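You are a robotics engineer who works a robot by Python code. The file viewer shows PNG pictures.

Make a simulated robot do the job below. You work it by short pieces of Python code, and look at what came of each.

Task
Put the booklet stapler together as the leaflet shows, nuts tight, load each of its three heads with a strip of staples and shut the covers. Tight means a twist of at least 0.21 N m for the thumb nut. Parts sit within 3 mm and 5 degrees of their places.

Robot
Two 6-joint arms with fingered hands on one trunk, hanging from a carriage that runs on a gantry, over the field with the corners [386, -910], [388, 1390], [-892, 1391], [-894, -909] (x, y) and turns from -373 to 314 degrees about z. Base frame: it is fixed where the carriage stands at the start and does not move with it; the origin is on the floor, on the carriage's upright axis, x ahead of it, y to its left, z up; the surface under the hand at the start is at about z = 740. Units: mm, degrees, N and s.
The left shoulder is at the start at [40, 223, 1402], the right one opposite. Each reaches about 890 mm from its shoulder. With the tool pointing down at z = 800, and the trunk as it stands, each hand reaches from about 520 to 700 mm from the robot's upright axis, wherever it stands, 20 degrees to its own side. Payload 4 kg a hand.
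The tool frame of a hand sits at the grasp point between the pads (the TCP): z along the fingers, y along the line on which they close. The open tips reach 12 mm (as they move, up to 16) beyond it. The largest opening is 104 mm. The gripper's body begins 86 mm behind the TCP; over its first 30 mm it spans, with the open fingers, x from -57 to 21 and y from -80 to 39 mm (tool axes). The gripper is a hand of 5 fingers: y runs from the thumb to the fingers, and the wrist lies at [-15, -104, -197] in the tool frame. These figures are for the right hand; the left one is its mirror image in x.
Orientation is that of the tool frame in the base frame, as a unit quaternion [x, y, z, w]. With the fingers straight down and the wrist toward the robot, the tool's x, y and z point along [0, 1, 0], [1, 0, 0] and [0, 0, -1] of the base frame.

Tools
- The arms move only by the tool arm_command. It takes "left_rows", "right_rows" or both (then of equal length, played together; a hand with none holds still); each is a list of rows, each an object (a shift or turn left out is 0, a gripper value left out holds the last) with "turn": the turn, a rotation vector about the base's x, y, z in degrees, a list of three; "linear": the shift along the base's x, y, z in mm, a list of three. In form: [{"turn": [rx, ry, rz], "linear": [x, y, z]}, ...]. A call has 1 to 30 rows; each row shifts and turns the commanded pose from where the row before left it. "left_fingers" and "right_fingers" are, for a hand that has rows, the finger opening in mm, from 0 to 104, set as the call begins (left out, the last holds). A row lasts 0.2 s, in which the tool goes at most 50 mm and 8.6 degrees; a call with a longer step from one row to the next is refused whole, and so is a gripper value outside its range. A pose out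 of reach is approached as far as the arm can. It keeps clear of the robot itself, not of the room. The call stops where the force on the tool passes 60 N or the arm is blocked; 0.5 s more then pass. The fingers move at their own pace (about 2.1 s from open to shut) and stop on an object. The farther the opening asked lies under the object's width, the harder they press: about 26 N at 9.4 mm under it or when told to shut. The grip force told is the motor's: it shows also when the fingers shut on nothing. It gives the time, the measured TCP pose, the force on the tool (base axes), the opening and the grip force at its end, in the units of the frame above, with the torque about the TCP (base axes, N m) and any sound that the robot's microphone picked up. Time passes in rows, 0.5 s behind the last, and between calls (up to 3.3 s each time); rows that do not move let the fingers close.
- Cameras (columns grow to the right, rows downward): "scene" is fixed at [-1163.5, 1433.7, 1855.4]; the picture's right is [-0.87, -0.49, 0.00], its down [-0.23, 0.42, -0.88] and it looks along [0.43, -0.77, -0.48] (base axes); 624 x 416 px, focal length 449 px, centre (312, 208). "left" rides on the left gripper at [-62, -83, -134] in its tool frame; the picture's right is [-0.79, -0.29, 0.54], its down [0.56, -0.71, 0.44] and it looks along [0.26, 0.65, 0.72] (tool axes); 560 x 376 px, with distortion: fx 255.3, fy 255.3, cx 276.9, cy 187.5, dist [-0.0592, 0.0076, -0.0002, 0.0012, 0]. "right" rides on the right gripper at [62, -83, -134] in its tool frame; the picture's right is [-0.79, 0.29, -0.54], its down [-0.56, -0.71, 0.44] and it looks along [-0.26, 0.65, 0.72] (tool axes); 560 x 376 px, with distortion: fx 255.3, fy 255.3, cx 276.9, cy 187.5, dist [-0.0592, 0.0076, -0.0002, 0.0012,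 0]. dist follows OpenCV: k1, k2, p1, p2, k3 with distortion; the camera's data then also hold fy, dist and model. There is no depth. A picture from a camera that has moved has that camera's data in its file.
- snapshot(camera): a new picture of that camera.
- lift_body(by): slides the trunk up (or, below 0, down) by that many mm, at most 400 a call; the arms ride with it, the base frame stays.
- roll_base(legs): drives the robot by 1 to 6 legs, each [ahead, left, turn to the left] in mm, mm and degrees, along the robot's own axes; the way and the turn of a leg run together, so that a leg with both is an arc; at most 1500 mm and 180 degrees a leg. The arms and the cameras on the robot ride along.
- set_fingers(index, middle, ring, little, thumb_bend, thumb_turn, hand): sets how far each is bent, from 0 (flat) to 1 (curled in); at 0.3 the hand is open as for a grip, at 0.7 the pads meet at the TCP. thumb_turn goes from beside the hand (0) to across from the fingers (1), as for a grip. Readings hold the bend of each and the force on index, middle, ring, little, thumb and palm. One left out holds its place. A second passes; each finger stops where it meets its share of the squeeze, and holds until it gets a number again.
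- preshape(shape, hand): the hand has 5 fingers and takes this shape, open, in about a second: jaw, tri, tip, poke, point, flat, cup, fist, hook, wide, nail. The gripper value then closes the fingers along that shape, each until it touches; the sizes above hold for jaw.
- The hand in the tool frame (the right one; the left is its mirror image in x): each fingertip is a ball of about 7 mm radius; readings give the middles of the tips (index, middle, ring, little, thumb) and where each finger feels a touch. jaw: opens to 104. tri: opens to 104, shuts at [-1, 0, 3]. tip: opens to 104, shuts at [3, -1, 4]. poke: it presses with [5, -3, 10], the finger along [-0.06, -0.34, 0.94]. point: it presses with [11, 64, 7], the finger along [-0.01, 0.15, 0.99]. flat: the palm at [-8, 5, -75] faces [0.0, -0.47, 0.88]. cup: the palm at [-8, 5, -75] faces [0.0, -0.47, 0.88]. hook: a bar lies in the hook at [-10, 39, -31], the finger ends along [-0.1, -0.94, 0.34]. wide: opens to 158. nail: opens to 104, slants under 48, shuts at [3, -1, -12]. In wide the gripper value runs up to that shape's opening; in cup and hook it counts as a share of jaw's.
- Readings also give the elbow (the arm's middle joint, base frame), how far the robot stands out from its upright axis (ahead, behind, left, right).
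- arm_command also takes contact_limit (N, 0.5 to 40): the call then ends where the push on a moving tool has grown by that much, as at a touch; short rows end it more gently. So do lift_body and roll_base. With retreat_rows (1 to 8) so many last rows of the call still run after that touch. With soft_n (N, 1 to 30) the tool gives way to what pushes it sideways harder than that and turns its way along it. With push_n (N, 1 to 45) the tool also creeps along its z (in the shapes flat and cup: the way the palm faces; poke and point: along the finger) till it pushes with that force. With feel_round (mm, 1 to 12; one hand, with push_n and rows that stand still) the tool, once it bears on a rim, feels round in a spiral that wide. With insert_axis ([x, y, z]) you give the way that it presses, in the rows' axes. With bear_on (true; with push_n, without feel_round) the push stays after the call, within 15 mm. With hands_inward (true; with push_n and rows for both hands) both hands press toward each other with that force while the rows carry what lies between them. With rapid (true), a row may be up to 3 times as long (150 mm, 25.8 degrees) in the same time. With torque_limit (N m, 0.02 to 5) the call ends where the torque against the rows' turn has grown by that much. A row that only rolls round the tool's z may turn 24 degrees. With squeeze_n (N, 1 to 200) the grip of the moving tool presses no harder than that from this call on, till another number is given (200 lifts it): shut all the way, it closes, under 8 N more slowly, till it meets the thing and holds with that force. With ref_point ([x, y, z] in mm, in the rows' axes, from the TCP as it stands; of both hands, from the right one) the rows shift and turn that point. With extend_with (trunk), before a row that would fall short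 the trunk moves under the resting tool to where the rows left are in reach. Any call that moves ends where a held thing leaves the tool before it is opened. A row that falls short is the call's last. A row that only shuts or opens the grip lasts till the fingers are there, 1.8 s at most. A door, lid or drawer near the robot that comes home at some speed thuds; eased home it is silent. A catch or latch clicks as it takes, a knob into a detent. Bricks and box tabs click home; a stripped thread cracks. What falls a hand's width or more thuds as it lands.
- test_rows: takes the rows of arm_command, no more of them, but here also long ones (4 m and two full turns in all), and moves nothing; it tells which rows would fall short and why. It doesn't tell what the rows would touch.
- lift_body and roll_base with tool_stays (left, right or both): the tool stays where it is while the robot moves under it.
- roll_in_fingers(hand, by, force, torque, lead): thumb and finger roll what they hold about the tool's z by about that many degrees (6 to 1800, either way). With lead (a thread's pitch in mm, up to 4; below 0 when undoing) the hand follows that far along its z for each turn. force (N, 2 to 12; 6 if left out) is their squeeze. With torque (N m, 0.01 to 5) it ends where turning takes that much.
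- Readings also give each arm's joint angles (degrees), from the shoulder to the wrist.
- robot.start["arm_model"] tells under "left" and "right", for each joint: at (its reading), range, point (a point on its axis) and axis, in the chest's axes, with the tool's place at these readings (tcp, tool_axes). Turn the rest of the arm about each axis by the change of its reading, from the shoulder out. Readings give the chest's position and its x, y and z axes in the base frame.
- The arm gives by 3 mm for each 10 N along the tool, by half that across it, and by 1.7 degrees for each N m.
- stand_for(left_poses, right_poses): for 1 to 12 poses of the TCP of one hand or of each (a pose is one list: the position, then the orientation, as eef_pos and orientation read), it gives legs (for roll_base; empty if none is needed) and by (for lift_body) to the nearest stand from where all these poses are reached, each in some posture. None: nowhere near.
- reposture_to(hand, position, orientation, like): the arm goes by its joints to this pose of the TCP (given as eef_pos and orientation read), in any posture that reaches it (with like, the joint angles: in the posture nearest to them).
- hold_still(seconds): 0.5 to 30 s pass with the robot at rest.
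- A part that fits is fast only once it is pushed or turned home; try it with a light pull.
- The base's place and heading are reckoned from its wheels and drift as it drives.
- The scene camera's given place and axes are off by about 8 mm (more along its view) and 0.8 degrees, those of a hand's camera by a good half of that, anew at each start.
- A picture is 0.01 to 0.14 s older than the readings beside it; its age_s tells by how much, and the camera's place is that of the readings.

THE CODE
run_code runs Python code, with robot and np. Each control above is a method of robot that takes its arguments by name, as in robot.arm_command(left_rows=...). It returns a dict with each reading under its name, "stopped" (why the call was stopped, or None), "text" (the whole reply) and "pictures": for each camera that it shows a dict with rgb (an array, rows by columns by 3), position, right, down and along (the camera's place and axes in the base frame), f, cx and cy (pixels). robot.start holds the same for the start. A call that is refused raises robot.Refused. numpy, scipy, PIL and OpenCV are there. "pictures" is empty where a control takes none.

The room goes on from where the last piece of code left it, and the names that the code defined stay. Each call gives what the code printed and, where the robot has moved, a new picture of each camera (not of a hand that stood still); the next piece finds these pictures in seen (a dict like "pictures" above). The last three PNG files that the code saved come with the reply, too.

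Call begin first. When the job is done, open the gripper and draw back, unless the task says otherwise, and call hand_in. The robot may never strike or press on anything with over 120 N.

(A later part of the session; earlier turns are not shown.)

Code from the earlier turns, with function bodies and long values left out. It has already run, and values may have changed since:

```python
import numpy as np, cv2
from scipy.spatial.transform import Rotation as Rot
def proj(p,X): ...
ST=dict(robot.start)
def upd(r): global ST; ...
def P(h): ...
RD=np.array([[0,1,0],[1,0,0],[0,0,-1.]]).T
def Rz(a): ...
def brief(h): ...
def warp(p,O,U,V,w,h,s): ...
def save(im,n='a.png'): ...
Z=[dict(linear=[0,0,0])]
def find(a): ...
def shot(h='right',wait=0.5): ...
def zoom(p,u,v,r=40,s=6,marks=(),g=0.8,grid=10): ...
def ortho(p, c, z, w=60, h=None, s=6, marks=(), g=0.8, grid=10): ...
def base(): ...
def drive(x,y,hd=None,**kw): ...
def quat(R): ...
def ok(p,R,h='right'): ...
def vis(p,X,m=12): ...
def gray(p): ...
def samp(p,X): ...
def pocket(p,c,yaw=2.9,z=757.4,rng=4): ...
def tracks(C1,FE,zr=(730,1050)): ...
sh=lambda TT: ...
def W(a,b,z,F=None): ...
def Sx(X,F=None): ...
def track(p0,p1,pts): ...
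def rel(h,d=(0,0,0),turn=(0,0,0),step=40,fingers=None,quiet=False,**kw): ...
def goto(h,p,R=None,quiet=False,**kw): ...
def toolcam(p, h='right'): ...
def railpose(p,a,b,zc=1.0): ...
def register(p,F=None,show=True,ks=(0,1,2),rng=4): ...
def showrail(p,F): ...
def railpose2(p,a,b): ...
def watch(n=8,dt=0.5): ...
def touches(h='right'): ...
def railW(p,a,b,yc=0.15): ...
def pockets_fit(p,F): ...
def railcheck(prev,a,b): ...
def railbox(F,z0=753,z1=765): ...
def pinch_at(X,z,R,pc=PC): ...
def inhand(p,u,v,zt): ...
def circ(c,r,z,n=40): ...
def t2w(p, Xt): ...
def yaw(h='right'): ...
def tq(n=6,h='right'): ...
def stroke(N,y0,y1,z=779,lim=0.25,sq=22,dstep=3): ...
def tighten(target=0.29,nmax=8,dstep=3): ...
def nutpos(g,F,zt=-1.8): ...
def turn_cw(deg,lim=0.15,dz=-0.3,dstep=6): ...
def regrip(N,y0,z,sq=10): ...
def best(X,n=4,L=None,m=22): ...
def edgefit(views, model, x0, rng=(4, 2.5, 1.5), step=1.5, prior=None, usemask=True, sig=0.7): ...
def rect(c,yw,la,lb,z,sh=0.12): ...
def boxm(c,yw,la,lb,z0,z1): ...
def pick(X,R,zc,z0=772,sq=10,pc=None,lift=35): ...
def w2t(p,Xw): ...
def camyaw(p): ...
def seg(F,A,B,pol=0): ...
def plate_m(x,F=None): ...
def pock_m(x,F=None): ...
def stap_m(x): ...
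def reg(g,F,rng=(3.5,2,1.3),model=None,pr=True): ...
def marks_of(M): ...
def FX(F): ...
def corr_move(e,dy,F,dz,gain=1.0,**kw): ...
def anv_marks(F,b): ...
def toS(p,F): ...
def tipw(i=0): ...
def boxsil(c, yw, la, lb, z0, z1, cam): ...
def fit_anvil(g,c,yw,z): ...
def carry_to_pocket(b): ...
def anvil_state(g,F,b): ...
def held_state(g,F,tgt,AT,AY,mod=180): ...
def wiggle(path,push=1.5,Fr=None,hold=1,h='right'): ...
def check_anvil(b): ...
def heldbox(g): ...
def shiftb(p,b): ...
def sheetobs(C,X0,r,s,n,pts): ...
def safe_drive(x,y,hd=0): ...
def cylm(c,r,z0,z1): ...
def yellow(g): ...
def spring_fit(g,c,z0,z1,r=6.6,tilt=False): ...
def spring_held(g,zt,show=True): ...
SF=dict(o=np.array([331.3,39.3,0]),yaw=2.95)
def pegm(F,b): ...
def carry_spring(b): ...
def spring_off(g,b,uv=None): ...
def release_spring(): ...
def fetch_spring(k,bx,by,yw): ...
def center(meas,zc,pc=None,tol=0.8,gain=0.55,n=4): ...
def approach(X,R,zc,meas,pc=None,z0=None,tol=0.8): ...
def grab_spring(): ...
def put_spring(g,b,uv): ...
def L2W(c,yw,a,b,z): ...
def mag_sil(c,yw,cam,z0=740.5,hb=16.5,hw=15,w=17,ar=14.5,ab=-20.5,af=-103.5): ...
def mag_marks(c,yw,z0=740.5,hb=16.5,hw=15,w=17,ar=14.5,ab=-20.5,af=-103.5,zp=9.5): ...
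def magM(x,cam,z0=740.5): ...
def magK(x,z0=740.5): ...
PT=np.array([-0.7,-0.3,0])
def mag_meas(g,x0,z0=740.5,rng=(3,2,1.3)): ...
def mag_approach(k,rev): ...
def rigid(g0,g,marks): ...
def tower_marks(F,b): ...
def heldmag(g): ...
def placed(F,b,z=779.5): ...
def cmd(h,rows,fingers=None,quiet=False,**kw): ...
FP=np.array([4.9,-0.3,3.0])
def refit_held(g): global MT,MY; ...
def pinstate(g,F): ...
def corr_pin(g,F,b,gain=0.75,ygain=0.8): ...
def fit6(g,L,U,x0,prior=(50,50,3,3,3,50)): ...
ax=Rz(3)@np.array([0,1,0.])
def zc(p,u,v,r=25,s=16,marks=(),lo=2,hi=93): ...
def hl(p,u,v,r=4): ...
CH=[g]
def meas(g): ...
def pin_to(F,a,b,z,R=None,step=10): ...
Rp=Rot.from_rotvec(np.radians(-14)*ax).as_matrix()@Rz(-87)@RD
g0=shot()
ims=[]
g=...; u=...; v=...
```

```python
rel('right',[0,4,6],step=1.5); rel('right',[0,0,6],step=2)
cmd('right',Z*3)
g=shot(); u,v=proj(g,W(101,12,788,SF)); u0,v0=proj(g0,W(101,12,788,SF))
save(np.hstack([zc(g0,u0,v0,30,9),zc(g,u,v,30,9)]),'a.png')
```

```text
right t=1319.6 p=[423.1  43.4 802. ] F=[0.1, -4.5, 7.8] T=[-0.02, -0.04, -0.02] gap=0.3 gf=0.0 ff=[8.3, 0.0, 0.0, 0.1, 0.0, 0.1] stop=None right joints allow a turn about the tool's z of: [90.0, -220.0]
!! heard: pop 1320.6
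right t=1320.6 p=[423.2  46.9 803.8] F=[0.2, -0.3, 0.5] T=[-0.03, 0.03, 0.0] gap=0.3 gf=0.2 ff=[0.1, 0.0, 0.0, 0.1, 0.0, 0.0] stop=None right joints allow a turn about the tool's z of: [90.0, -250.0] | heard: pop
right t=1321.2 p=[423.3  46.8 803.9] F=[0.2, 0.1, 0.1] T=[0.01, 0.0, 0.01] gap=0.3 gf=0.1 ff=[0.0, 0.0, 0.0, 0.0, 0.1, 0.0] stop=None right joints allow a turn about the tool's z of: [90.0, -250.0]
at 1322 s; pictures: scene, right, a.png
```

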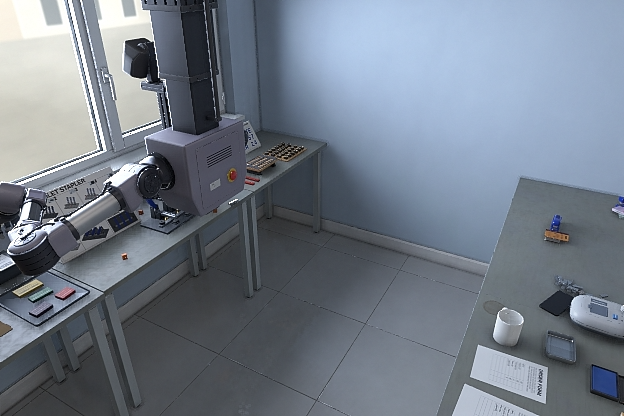

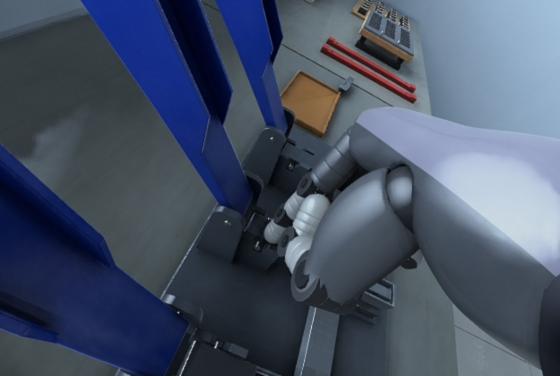

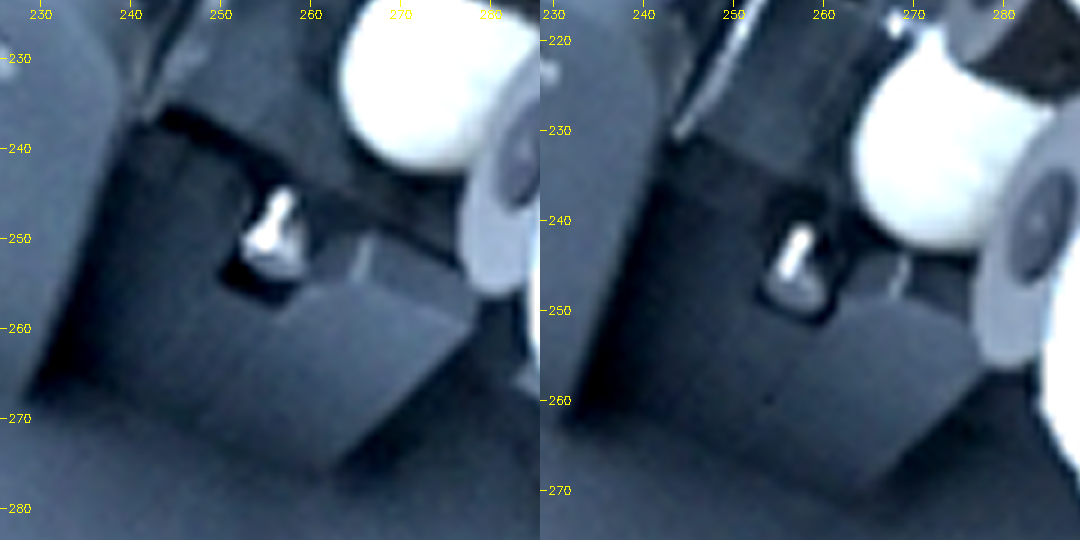

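```python
print(Sx(tipw(),SF))
e=W(96,0,804,SF)-tipw(); rel('right',e,step=1.5,quiet=True); print(Sx(tipw(),SF))
rel('right',[0,0,-8],step=0.8,contact_limit=1.5); print(Sx(tipw(),SF))
r=cmd('right',Z*10,push_n=5,insert_axis=[0,0,-1]); print(Sx(tipw(),SF))
g=shot(); u,v=proj(g,W(101,12,788,SF))
save(zc(g,u,v,30,12),'a.png')
```

```text
[ 97.99   4.67 803.2 ]
[ 94.77   2.54 804.4 ]
right t=1324.2 p=[422.3  44.1 804. ] F=[-0.4, 0.5, 1.4] T=[0.01, 0.02, -0.01] gap=0.3 gf=0.0 ff=[2.1, 0.0, 0.0, 0.0, 0.0, 0.1] stop=stopped in row 4 (right hand): the force on the tool changed by as much as was asked; the commanded pose now lies on the row's line, as far along as the tool got right joints allow a turn about the tool's z of: [90.0, -240.0] | stopped in row 4 (right hand): the force on the tool changed by as much as was asked; the commanded pose now lies on the row's line, as far along as the tool got
[ 96.54   0.93 802.19]
right t=1326.5 p=[422.4  43.7 803.9] F=[-0.4, -1.1, 3.1] T=[0.02, -0.04, 0.0] gap=0.3 gf=0.1 ff=[4.0, 0.0, 0.1, 0.1, 0.1, 0.0] stop=None right joints allow a turn about the tool's z of: [90.0, -230.0] | heard: snap
[ 96.63   0.52 802.1 ]
at 1327 s; pictures: scene, right, a.png
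```

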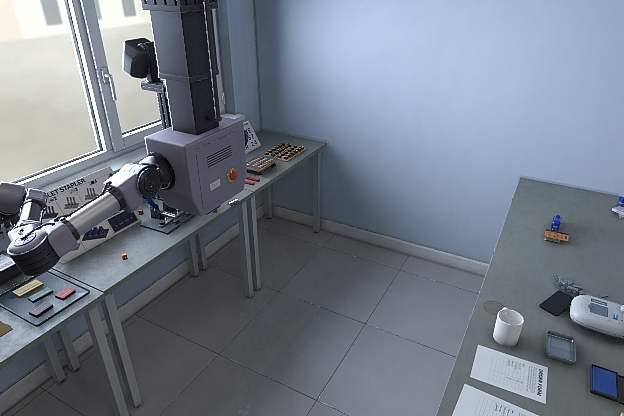

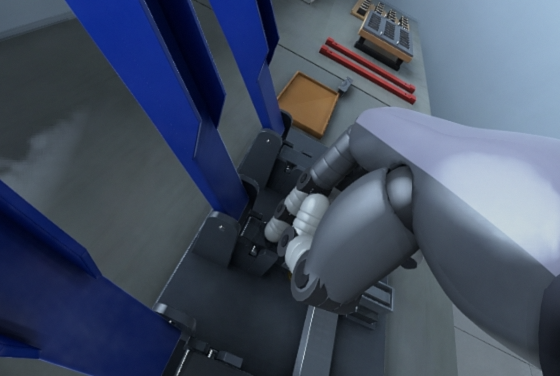

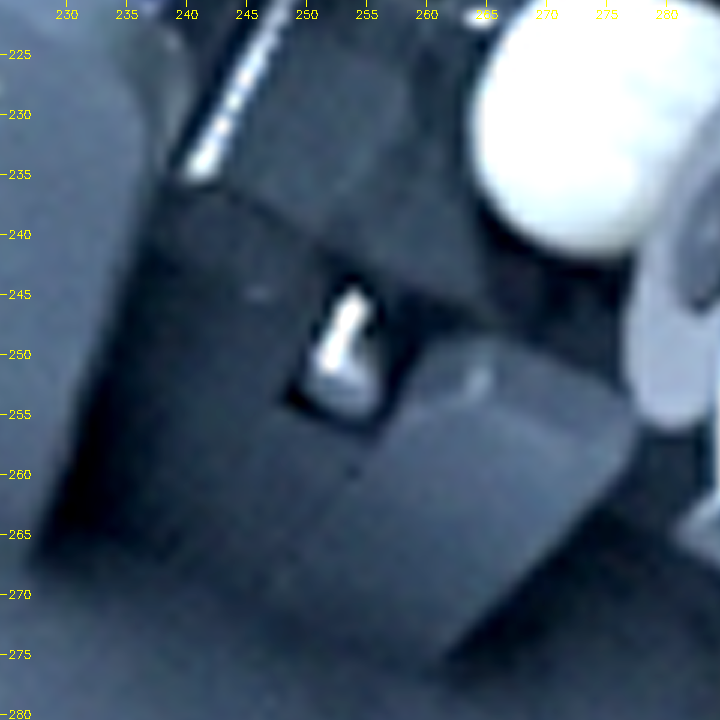

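```python
rel('right',[0,0,10],step=2)
rel('right',[-25,0,15],step=6,quiet=True)
goto('right',np.array([345.2,125.2,834.9])+Rz(2.95)@np.array([0,-85,0]),Rz(-87)@RD,step=10)
g=shot(); CH.append(g)
save(np.hstack([zc(CH[1],155,200,35,8),zc(g,155,200,35,8)]),'a.png')
save(np.hstack([zoom(CH[1],200,215,80,4,g=0.6),zoom(g,200,215,80,4,g=0.6)]),'b.png')
```

```text
right t=1328.4 p=[419.3  43.7 812.3] F=[0.0, 0.3, 0.1] T=[0.03, 0.0, -0.02] gap=0.3 gf=0.1 ff=[0.0, 0.1, 0.0, 0.0, 0.1, 0.1] stop=None right joints allow a turn about the tool's z of: [90.0, -250.0]
right t=1332.1 p=[350.2  41.  834.9] F=[0.7, 1.0, -0.3] T=[0.03, 0.0, 0.02] gap=0.3 gf=0.2 ff=[0.0, 0.0, 0.0, 0.0, 0.0, 0.1] stop=None err [0.63 0.69 0.  ] [-0.11 -0.   -0.14] []
at 1333 s; pictures: scene, right, a.png, b.png
```

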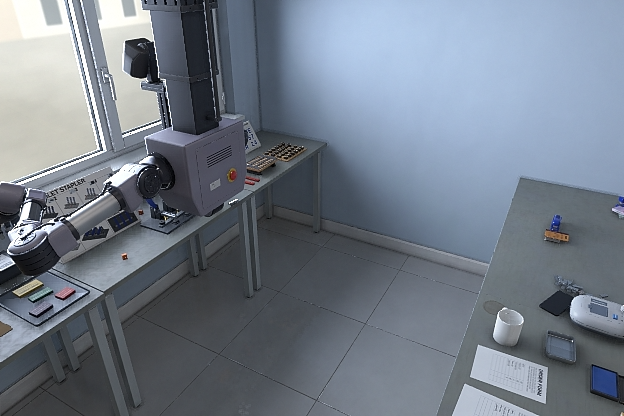

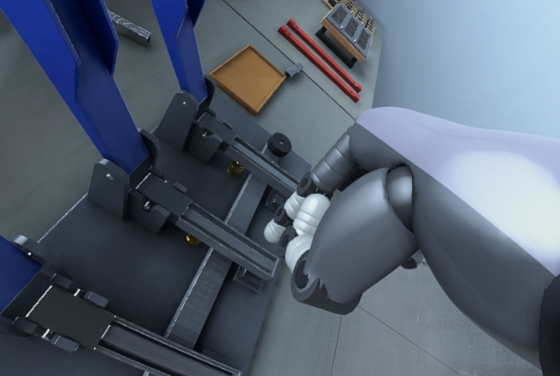

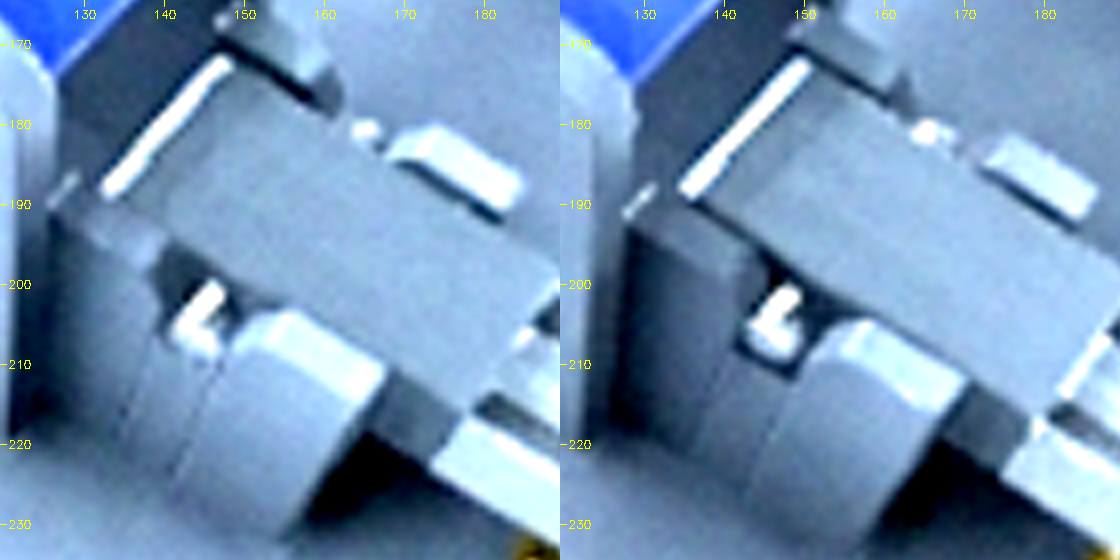

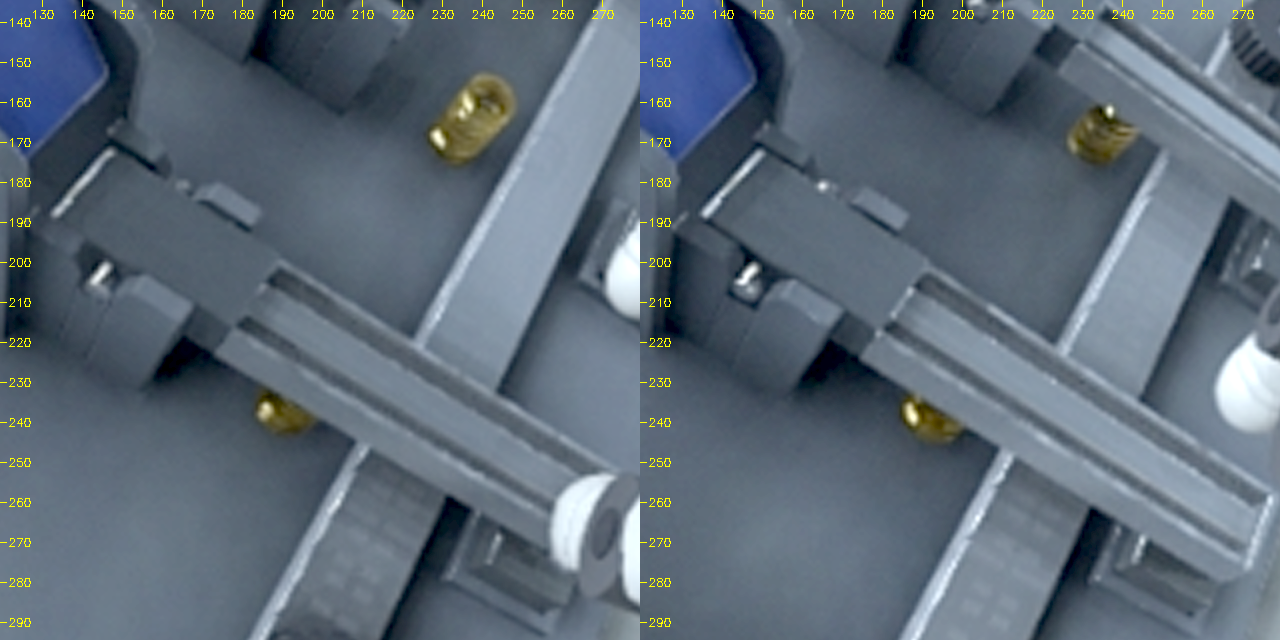

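```python
def lookR(along,yw):
    # tool orientation with hand yaw yw, tilted minimally so that the camera looks along 'along'
    R0=Rz(yw)@RD; a0=R0@np.array([-0.26,0.65,0.72]); a0/=np.linalg.norm(a0); a1=np.array(along,float); a1/=np.linalg.norm(a1)
    v=np.cross(a0,a1); return Rot.from_rotvec(v/np.linalg.norm(v)*np.arccos(a0@a1)).as_matrix()@R0
goto('right',W(-27,-60,812,SF),Rz(-87)@RD,step=12)
g=shot(); print(Sx(g['position'],SF)); CH.append(g)
def orthoS(p,a,b,z,w,h,s=8,F=None,marks=(),lo=1,hi=99):
    # top view in a frame: a up, b left
    F=SF if F is None else F; ex=Rz(F['yaw'])[:,0]; ey=Rz(F['yaw'])[:,1]
    O=W(a+h/2,b+w/2,z,F); im=warp(p,O,-ey,-ex,w,h,s).astype(float); l,hh=np.percentile(im,lo),np.percentile(im,hi)
    im=np.ascontiguousarray((np.clip((im-l)/(hh-l),0,1)**0.8*255).astype(np.uint8))
    for y in np.arange(np.ceil((b-w/2)/5)*5,b+w/2,5):
        q=int(round((b+w/2-y)*s)); cv2.line(im,(q,0),(q,6),(255,255,0),1); cv2.putText(im,str(int(y)),(q-8,18),0,0.35,(255,255,0),1)
    for x in np.arange(np.ceil((a-h/2)/5)*5,a+h/2,5):
        q=int(round((a+h/2-x)*s)); cv2.line(im,(0,q),(6,q),(255,255,0),1); cv2.putText(im,str(int(x)),(8,q+4),0,0.35,(255,255,0),1)
    for X in marks:
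        S=np.array([Sx(x,F) for x in np.atleast_2d(X)]); q=np.stack([(b+w/2-S[:,1])*s,(a+h/2-S[:,0])*s],1)
        if len(q)==1: cv2.drawMarker(im,tuple(int(round(t)) for t in q[0]),(255,0,0),cv2.MARKER_CROSS,12,1)
        else: cv2.polylines(im,[np.round(q*16).astype(np.int32)],False,(255,0,0),1,cv2.LINE_AA,4)
    return im
save(np.hstack([orthoS(g,40,0,792.5,40,110,9),orthoS(CH[-2],40,85,792.5,40,110,9),orthoS(CH[-2],40,0,792.5,40,110,9)]),'a.png')
```

```text
right t=1335.2 p=[308.5 -21.3 813.2] F=[0.4, -0.5, -0.4] T=[-0.02, 0.02, 0.05] gap=0.3 gf=0.1 ff=[0.0, 0.0, 0.0, 0.0, 0.1, 0.1] stop=None err [1.08 0.71 1.2 ] [-0.12  0.11  0.21] []
[ 35.4   28.93 942.34]
at 1336 s; pictures: scene, right, a.png
```

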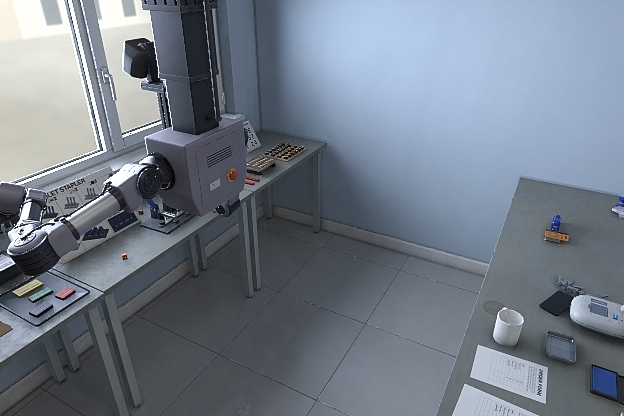

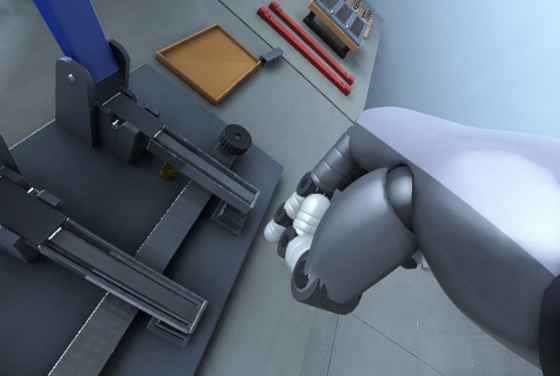

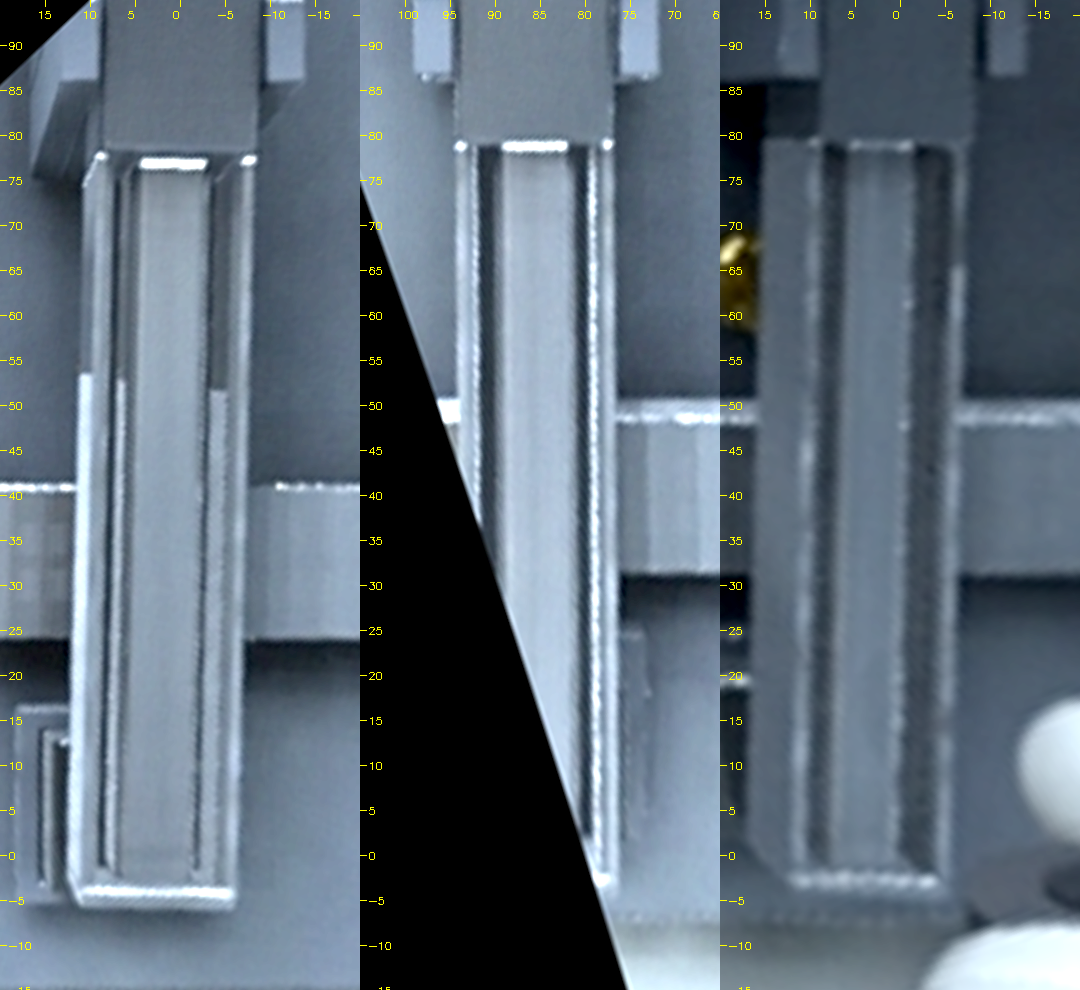

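```python
CO=[]
goto('right',W(20,-60,860,SF),Rz(-60)@RD,step=25,quiet=True)
for (a,b,z,yw) in((70,-62,885,0),(70,-100,900,-35)):
    print(ok(W(a,b,z,SF),Rz(yw)@RD))
    goto('right',W(a,b,z,SF),Rz(yw)@RD,step=20)
    g=shot(); CO.append(g); print(Sx(g['position'],SF))
u,v=proj(CO[0],W(170,0,885,SF)); save(zoom(CO[0],u,v,80,6,g=0.6),'a.png')
u,v=proj(CO[1],W(170,0,885,SF)); save(zoom(CO[1],u,v,80,6,g=0.6),'b.png')
```

```text
(True, [15.0, 26.0, 0.0, 96.0, 25.0, -74.0, 3.0], np.float64(0.0))
right t=1341.0 p=[403.7 -19.  886.1] F=[-1.1, -0.3, 0.0] T=[-0.01, -0.01, -0.02] gap=0.3 gf=0.0 ff=[0.1, 0.0, 0.0, 0.0, 0.0, 0.0] stop=None err [-0.7   0.02  1.1 ] [0.16 0.   0.16] []
[ -16.      5.58 1017.16]
(True, [19.0, 21.0, 0.0, 93.0, 1.0, -81.0, 34.0], np.float64(0.0))
right t=1344.1 p=[406.6 -57.  899.4] F=[0.1, 0.0, -0.4] T=[0.0, -0.01, -0.03] gap=0.3 gf=0.1 ff=[0.0, 0.0, 0.0, 0.0, 0.0, 0.1] stop=None err [ 0.25 -0.04 -0.6 ] [-0.26 -0.    0.03] []
[  39.12    5.08 1029.94]
at 1345 s; pictures: scene, right, a.png, b.png
```

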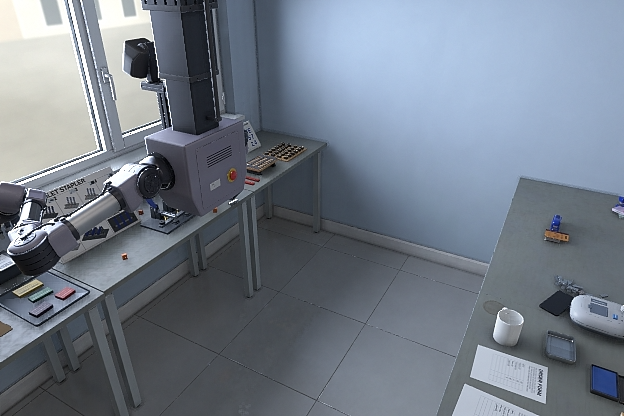

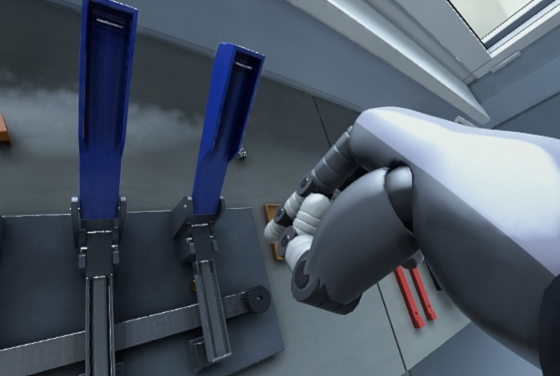

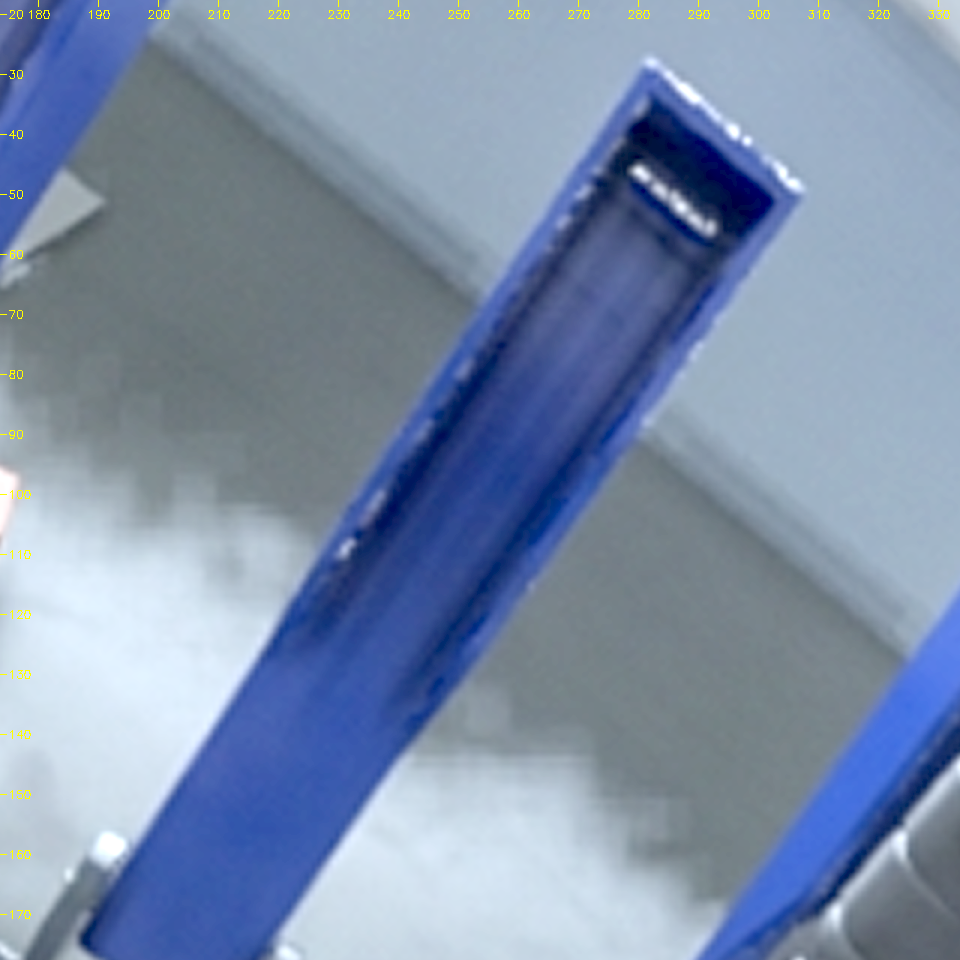

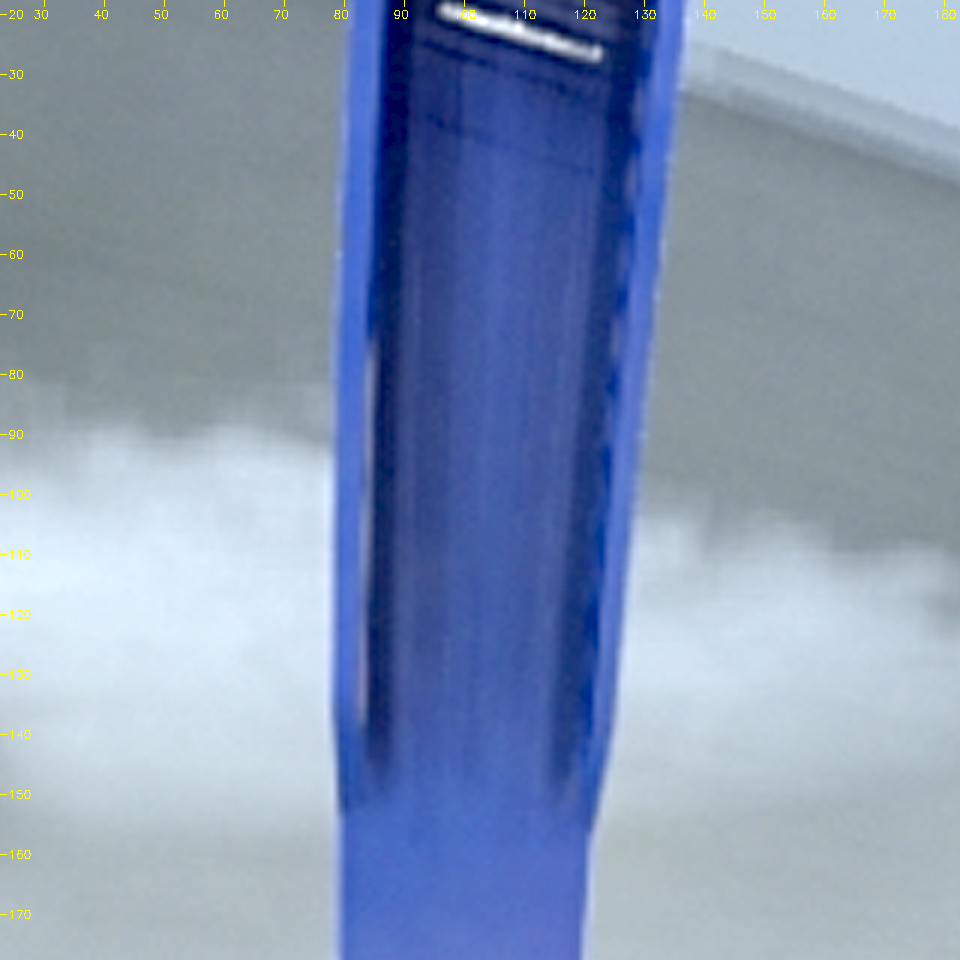

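```python
def chan_m(x,b,z=792.3):
    # top outer edges of the walls and front/back edges ; x=(da,db_rear,db_nose)
    M=[]
    for sb in(1,-1): M.append((W(75,b+x[1]+sb*8.4,z,SF),W(0,b+x[2]+sb*8.4,z,SF)))
    return M
save(np.hstack([orthoS(CO[1],55,0,792.5,40,140,7),orthoS(CO[1],55,-85,792.5,40,140,7),orthoS(CO[0],55,0,792.5,40,140,7),orthoS(CO[0],55,85,792.5,40,140,7),orthoS(CH[-1],55,-85,792.5,40,140,7)]),'a.png')
```

```text
at 1345 s; pictures: a.png
```

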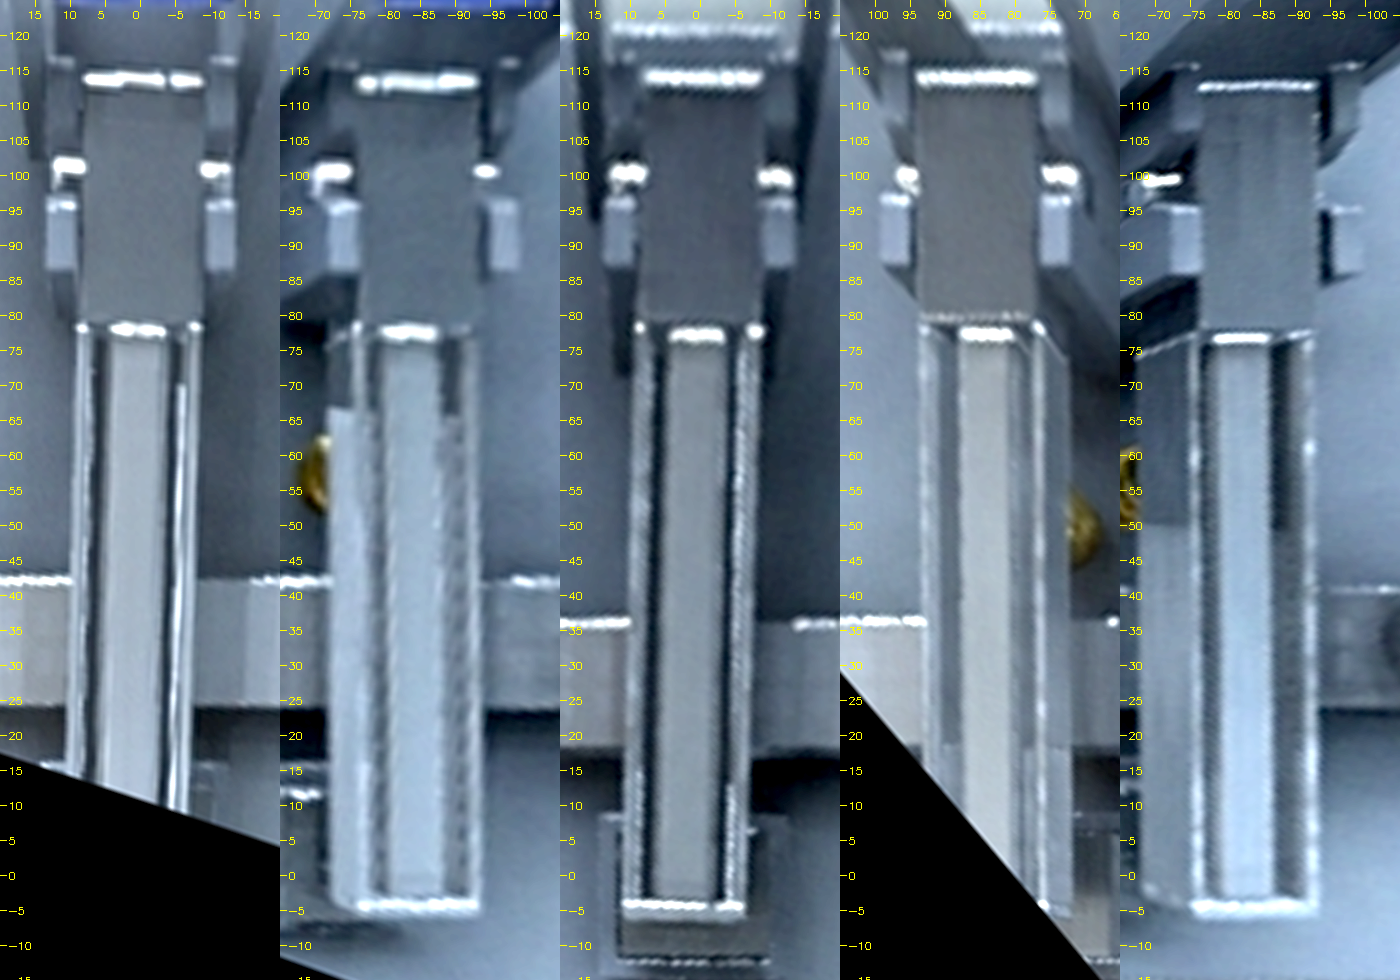

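```python
R0=Rz(3)@RD
goto('right',W(5,26,830,SF)-R0@FP,R0,step=20,quiet=True)
goto('right',W(5,24,789,SF)-R0@FP,R0,step=8)
rel('right',Rz(3)@[0,-10,0],step=0.7,contact_limit=1.2); print(Sx(tipw(),SF))
g0=shot()
for i in range(3):
    rel('right',Rz(3)@[0,-1.2,0],step=0.6,quiet=True); T_,F_=tq(2); print(Sx(tipw(),SF),F_)
    if abs(F_[1])>4: break
g=shot()
save(np.hstack([orthoS(g0,40,0,792.5,40,110,7),orthoS(g,40,0,792.5,40,110,7)]),'a.png')
```

```text
right t=1349.8 p=[335.8  58.  791.1] F=[-0.1, -0.6, 0.1] T=[-0.02, 0.01, 0.0] gap=0.3 gf=0.0 ff=[0.0, 0.0, 0.1, 0.1, 0.0, 0.1] stop=None err [ 0.19 -0.65 -0.9 ] [-0.32 -0.01  0.08] []
right t=1352.9 p=[336.2  51.7 791.7] F=[0.8, 1.0, -0.5] T=[-0.04, -0.01, 0.03] gap=0.3 gf=0.1 ff=[0.6, 0.0, 0.0, 0.0, 0.0, 0.0] stop=stopped in row 13 (right hand): the force on the tool changed by as much as was asked; the commanded pose now lies on the row's line, as far along as the tool got right joints allow a turn about the tool's z of: [140.0, -110.0] | stopped in row 13 (right hand): the force on the tool changed by as much as was asked; the commanded pose now lies on the row's line, as far along as the tool got
[  5.82  17.02 788.77]
[  3.83  15.63 788.68] [0.05 1.9  0.07]
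[  6.85  15.93 787.88] [-1.14  3.75  0.55]
[  4.98  14.64 788.3 ] [ 1.58  5.64 -0.61]
at 1359 s; pictures: scene, right, a.png
```

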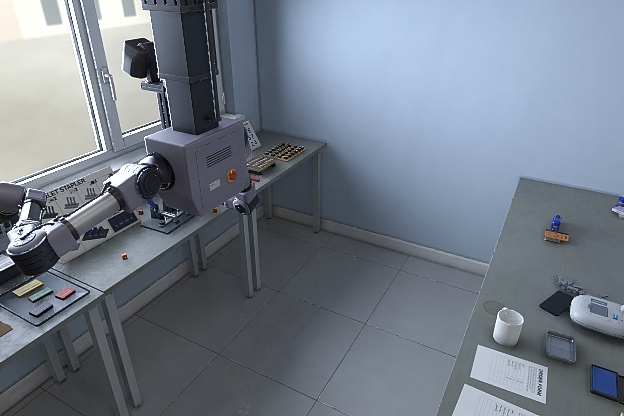

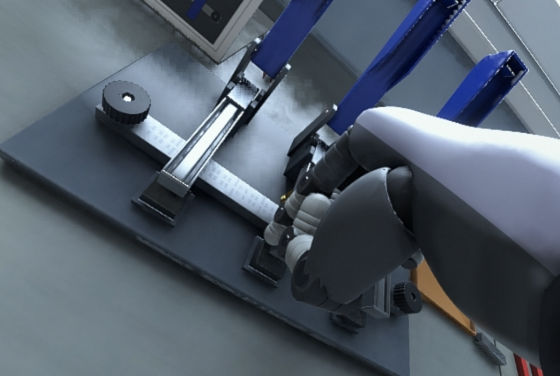

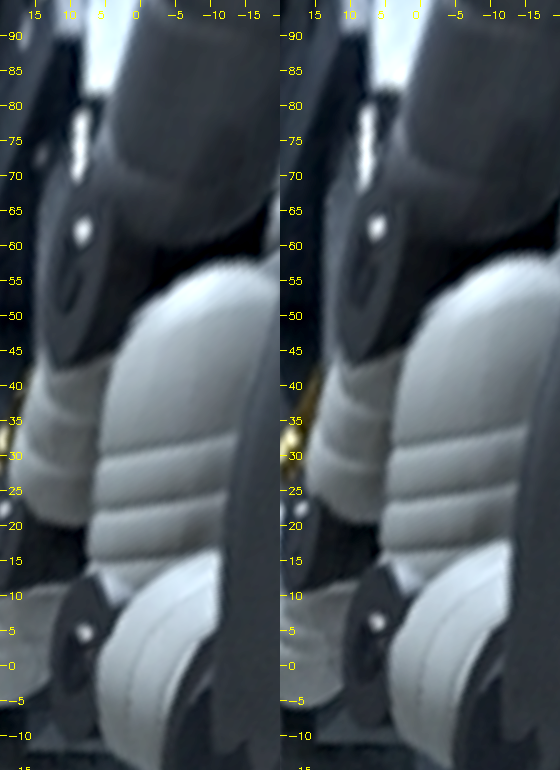

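```python
rel('right',Rz(3)@[0,8,0],step=1.5)
rel('right',[0,0,30],step=8,quiet=True)
goto('right',W(-27,-75,825,SF),Rz(-80)@RD,step=20)
g=shot(); print(Sx(g['position'],SF))
save(np.hstack([orthoS(CH[-1],40,0,792.5,40,110,8),orthoS(g,40,0,792.5,40,110,8),orthoS(g,40,-85,792.5,40,110,8)]),'a.png')
```

```text
right t=1360.9 p=[334.7  55.4 790.3] F=[-0.4, -0.3, -0.2] T=[0.02, 0.0, -0.01] gap=0.3 gf=0.0 ff=[0.0, 0.0, 0.0, 0.0, 0.1, 0.0] stop=None right joints allow a turn about the tool's z of: [140.0, -110.0]
right t=1366.0 p=[307.9 -35.  824.2] F=[-0.8, 0.7, -0.8] T=[0.02, 0.03, 0.0] gap=0.3 gf=0.2 ff=[0.0, 0.0, 0.0, 0.0, 0.1, 0.1] stop=None err [-0.3   1.99 -0.8 ] [ 0.23  0.02 -0.13] []
[ 25.54  21.62 955.58]
at 1366 s; pictures: scene, right, a.png
```

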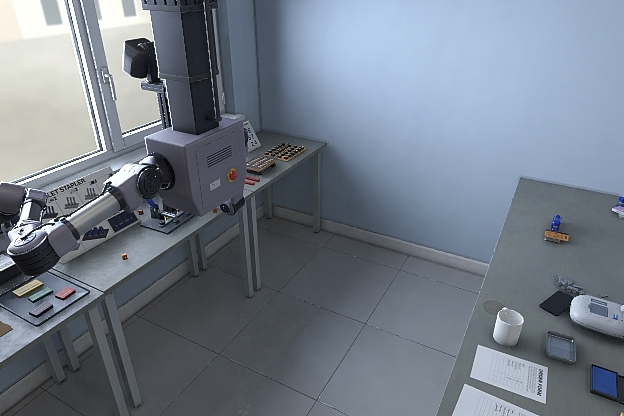

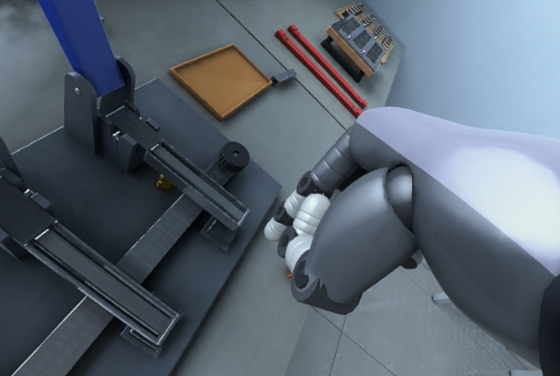

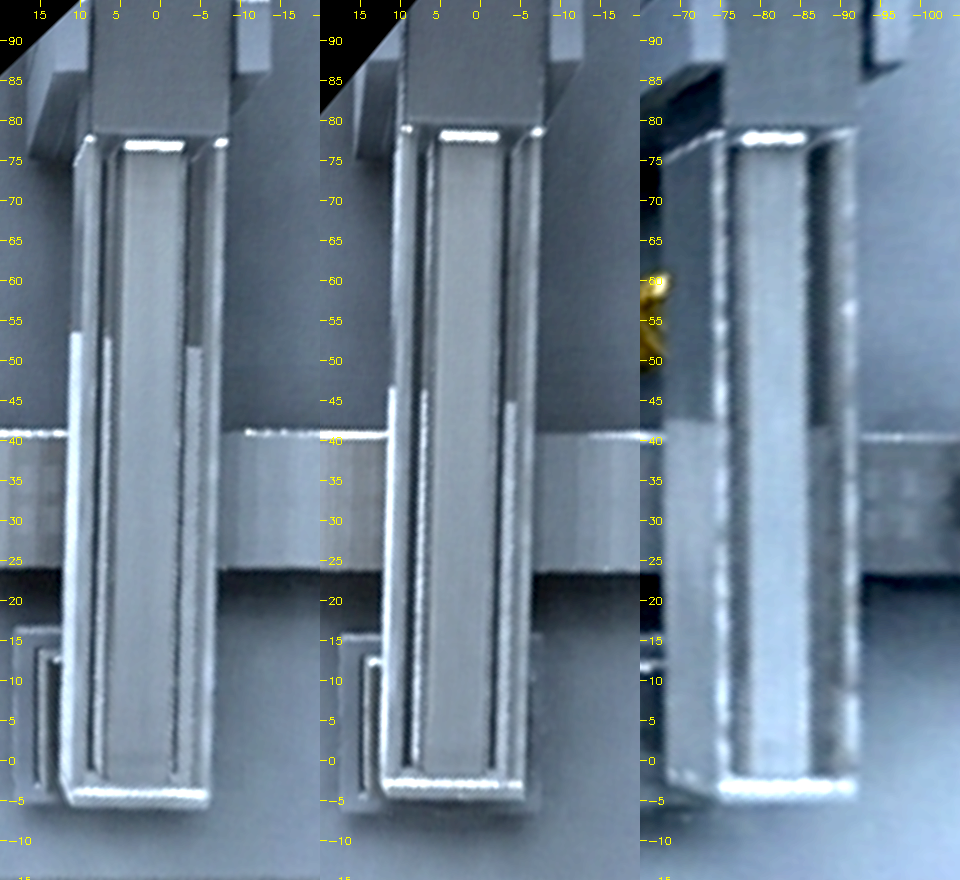

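```python
goto('right',W(0,-30,860,SF),Rz(-87)@RD,step=20,quiet=True)
upd(robot.preshape(shape='tri',hand='right')); cmd('right',Z*8,fingers=32,quiet=True)
R=Rz(-87.05)@RD
goto('right',pinch_at(W(64,0.9,0,SF),815,R,PT),R,step=15)
rel('right',[0,0,792.6-P('right')[2]],step=2,contact_limit=2)
g=shot(); print(Sx(t2w(g,PT),SF),Sx(P('right'),SF),ST['right_fingertips'])
save(zoom(g,260,225,70,6,g=0.6),'a.png')
```

```text
right t=1374.6 p=[395.9  42.9 814.4] F=[-0.5, -1.0, 0.9] T=[0.03, 0.02, 0.01] gap=31.3 gf=0.0 ff=[0.0, 0.1, 0.0, 0.0, 0.0, 0.0] stop=None err [ 0.02 -0.33 -0.6 ] [ 0.    0.   -0.09] []
right t=1377.1 p=[396.2  42.  792.8] F=[-0.1, 0.0, 0.0] T=[0.04, 0.0, 0.01] gap=31.3 gf=0.0 ff=[0.0, 0.0, 0.1, 0.1, 0.0, 0.1] stop=None right joints allow a turn about the tool's z of: [50.0, -190.0]
[ 63.98   0.26 792.72] [ 64.95  -0.74 792.9 ] [[8.3, 23.1, 4.2], [-9.4, 23.5, 4.3], [-25.9, -6.9, -56.3], [-42.1, -9.9, -61.6], [0.1, -24.6, 3.3]]
at 1378 s; pictures: scene, right, a.png
```

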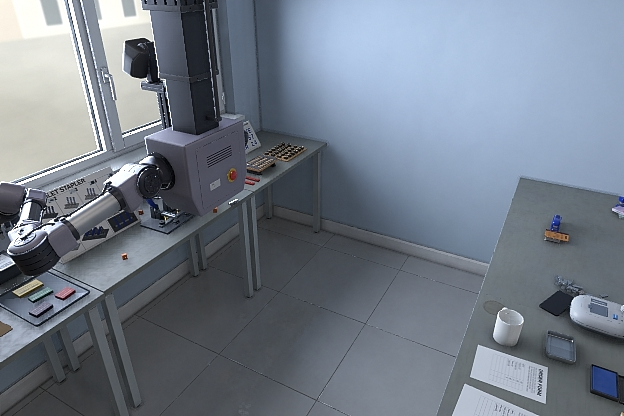

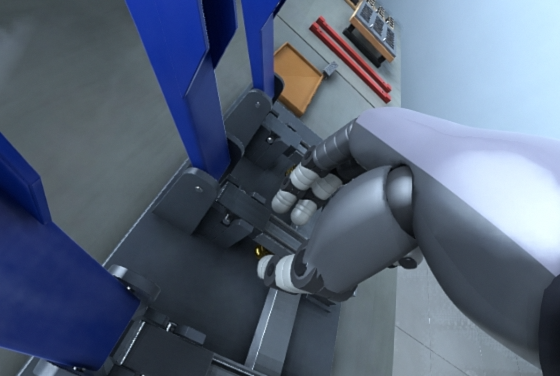

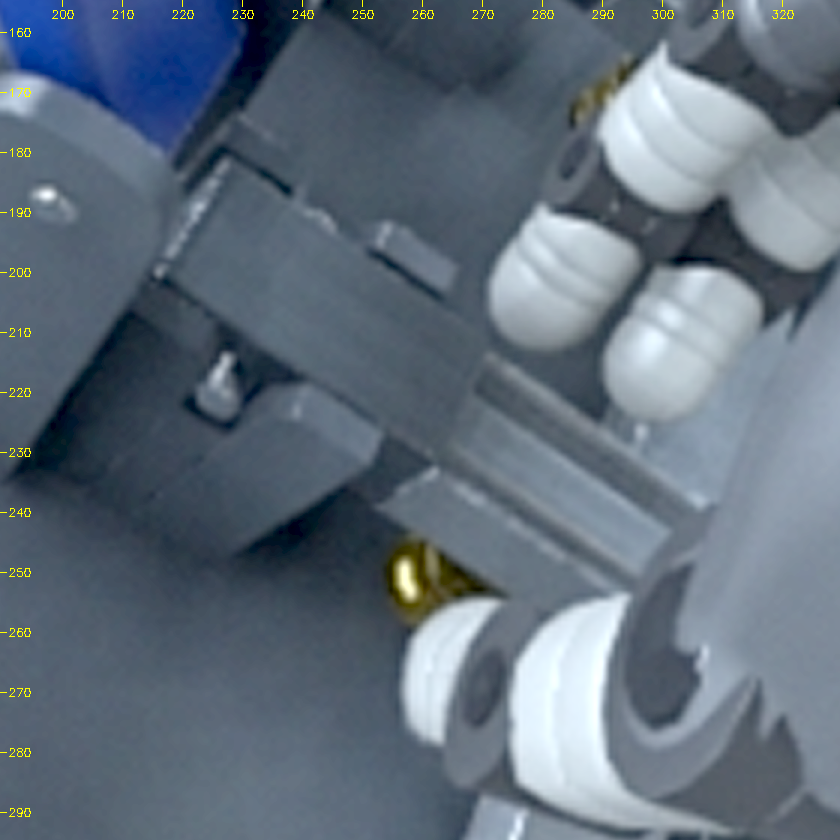

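```python
cmd('right',Z*10,fingers=0,squeeze_n=12)
for i in range(9):
    r=cmd('right',[dict(linear=[0,0,1.0])]+Z,quiet=True); f=np.array(r['right_ft_force']) if 'right_ft_force' in r else None
    print(i,brief('right'))
    if 'pop' in r['text'] or (f is not None and abs(f[2])>11): break
g=shot(); save(zoom(g,260,225,70,6,g=0.6),'a.png')
```

```text
right t=1380.9 p=[396.2  41.5 793. ] F=[1.7, -1.9, 0.0] T=[-0.01, -0.03, 0.01] gap=12.0 gf=11.5 ff=[7.9, 4.8, 0.0, 0.1, 11.0, 0.0] stop=None right joints allow a turn about the tool's z of: [50.0, -190.0]
0 right t=1381.4 p=[396.3  41.7 793. ] F=[-0.4, -2.5, 0.0] T=[-0.01, 0.03, 0.0] gap=11.9 gf=12.2 ff=[8.1, 5.3, 0.0, 0.0, 10.8, 0.1] stop=None
1 right t=1382.0 p=[394.8  42.6 793.9] F=[1.5, -3.4, -4.4] T=[-0.01, -0.02, 0.0] gap=11.7 gf=12.1 ff=[8.1, 5.3, 0.0, 0.0, 10.1, 0.1] stop=None
2 right t=1382.4 p=[394.8  42.8 793.9] F=[1.9, -4.0, -4.1] T=[-0.07, 0.0, -0.02] gap=11.7 gf=11.6 ff=[8.1, 5.3, 0.0, 0.1, 9.9, 0.0] stop=None
!! heard: pop 1383.1
3 right t=1383.1 p=[396.1  43.7 796.3] F=[1.0, -2.7, -2.4] T=[-0.03, 0.06, -0.02] gap=11.8 gf=12.3 ff=[7.7, 5.2, 0.1, 0.1, 10.7, 0.0] stop=None
at 1384 s; pictures: scene, right, a.png
```

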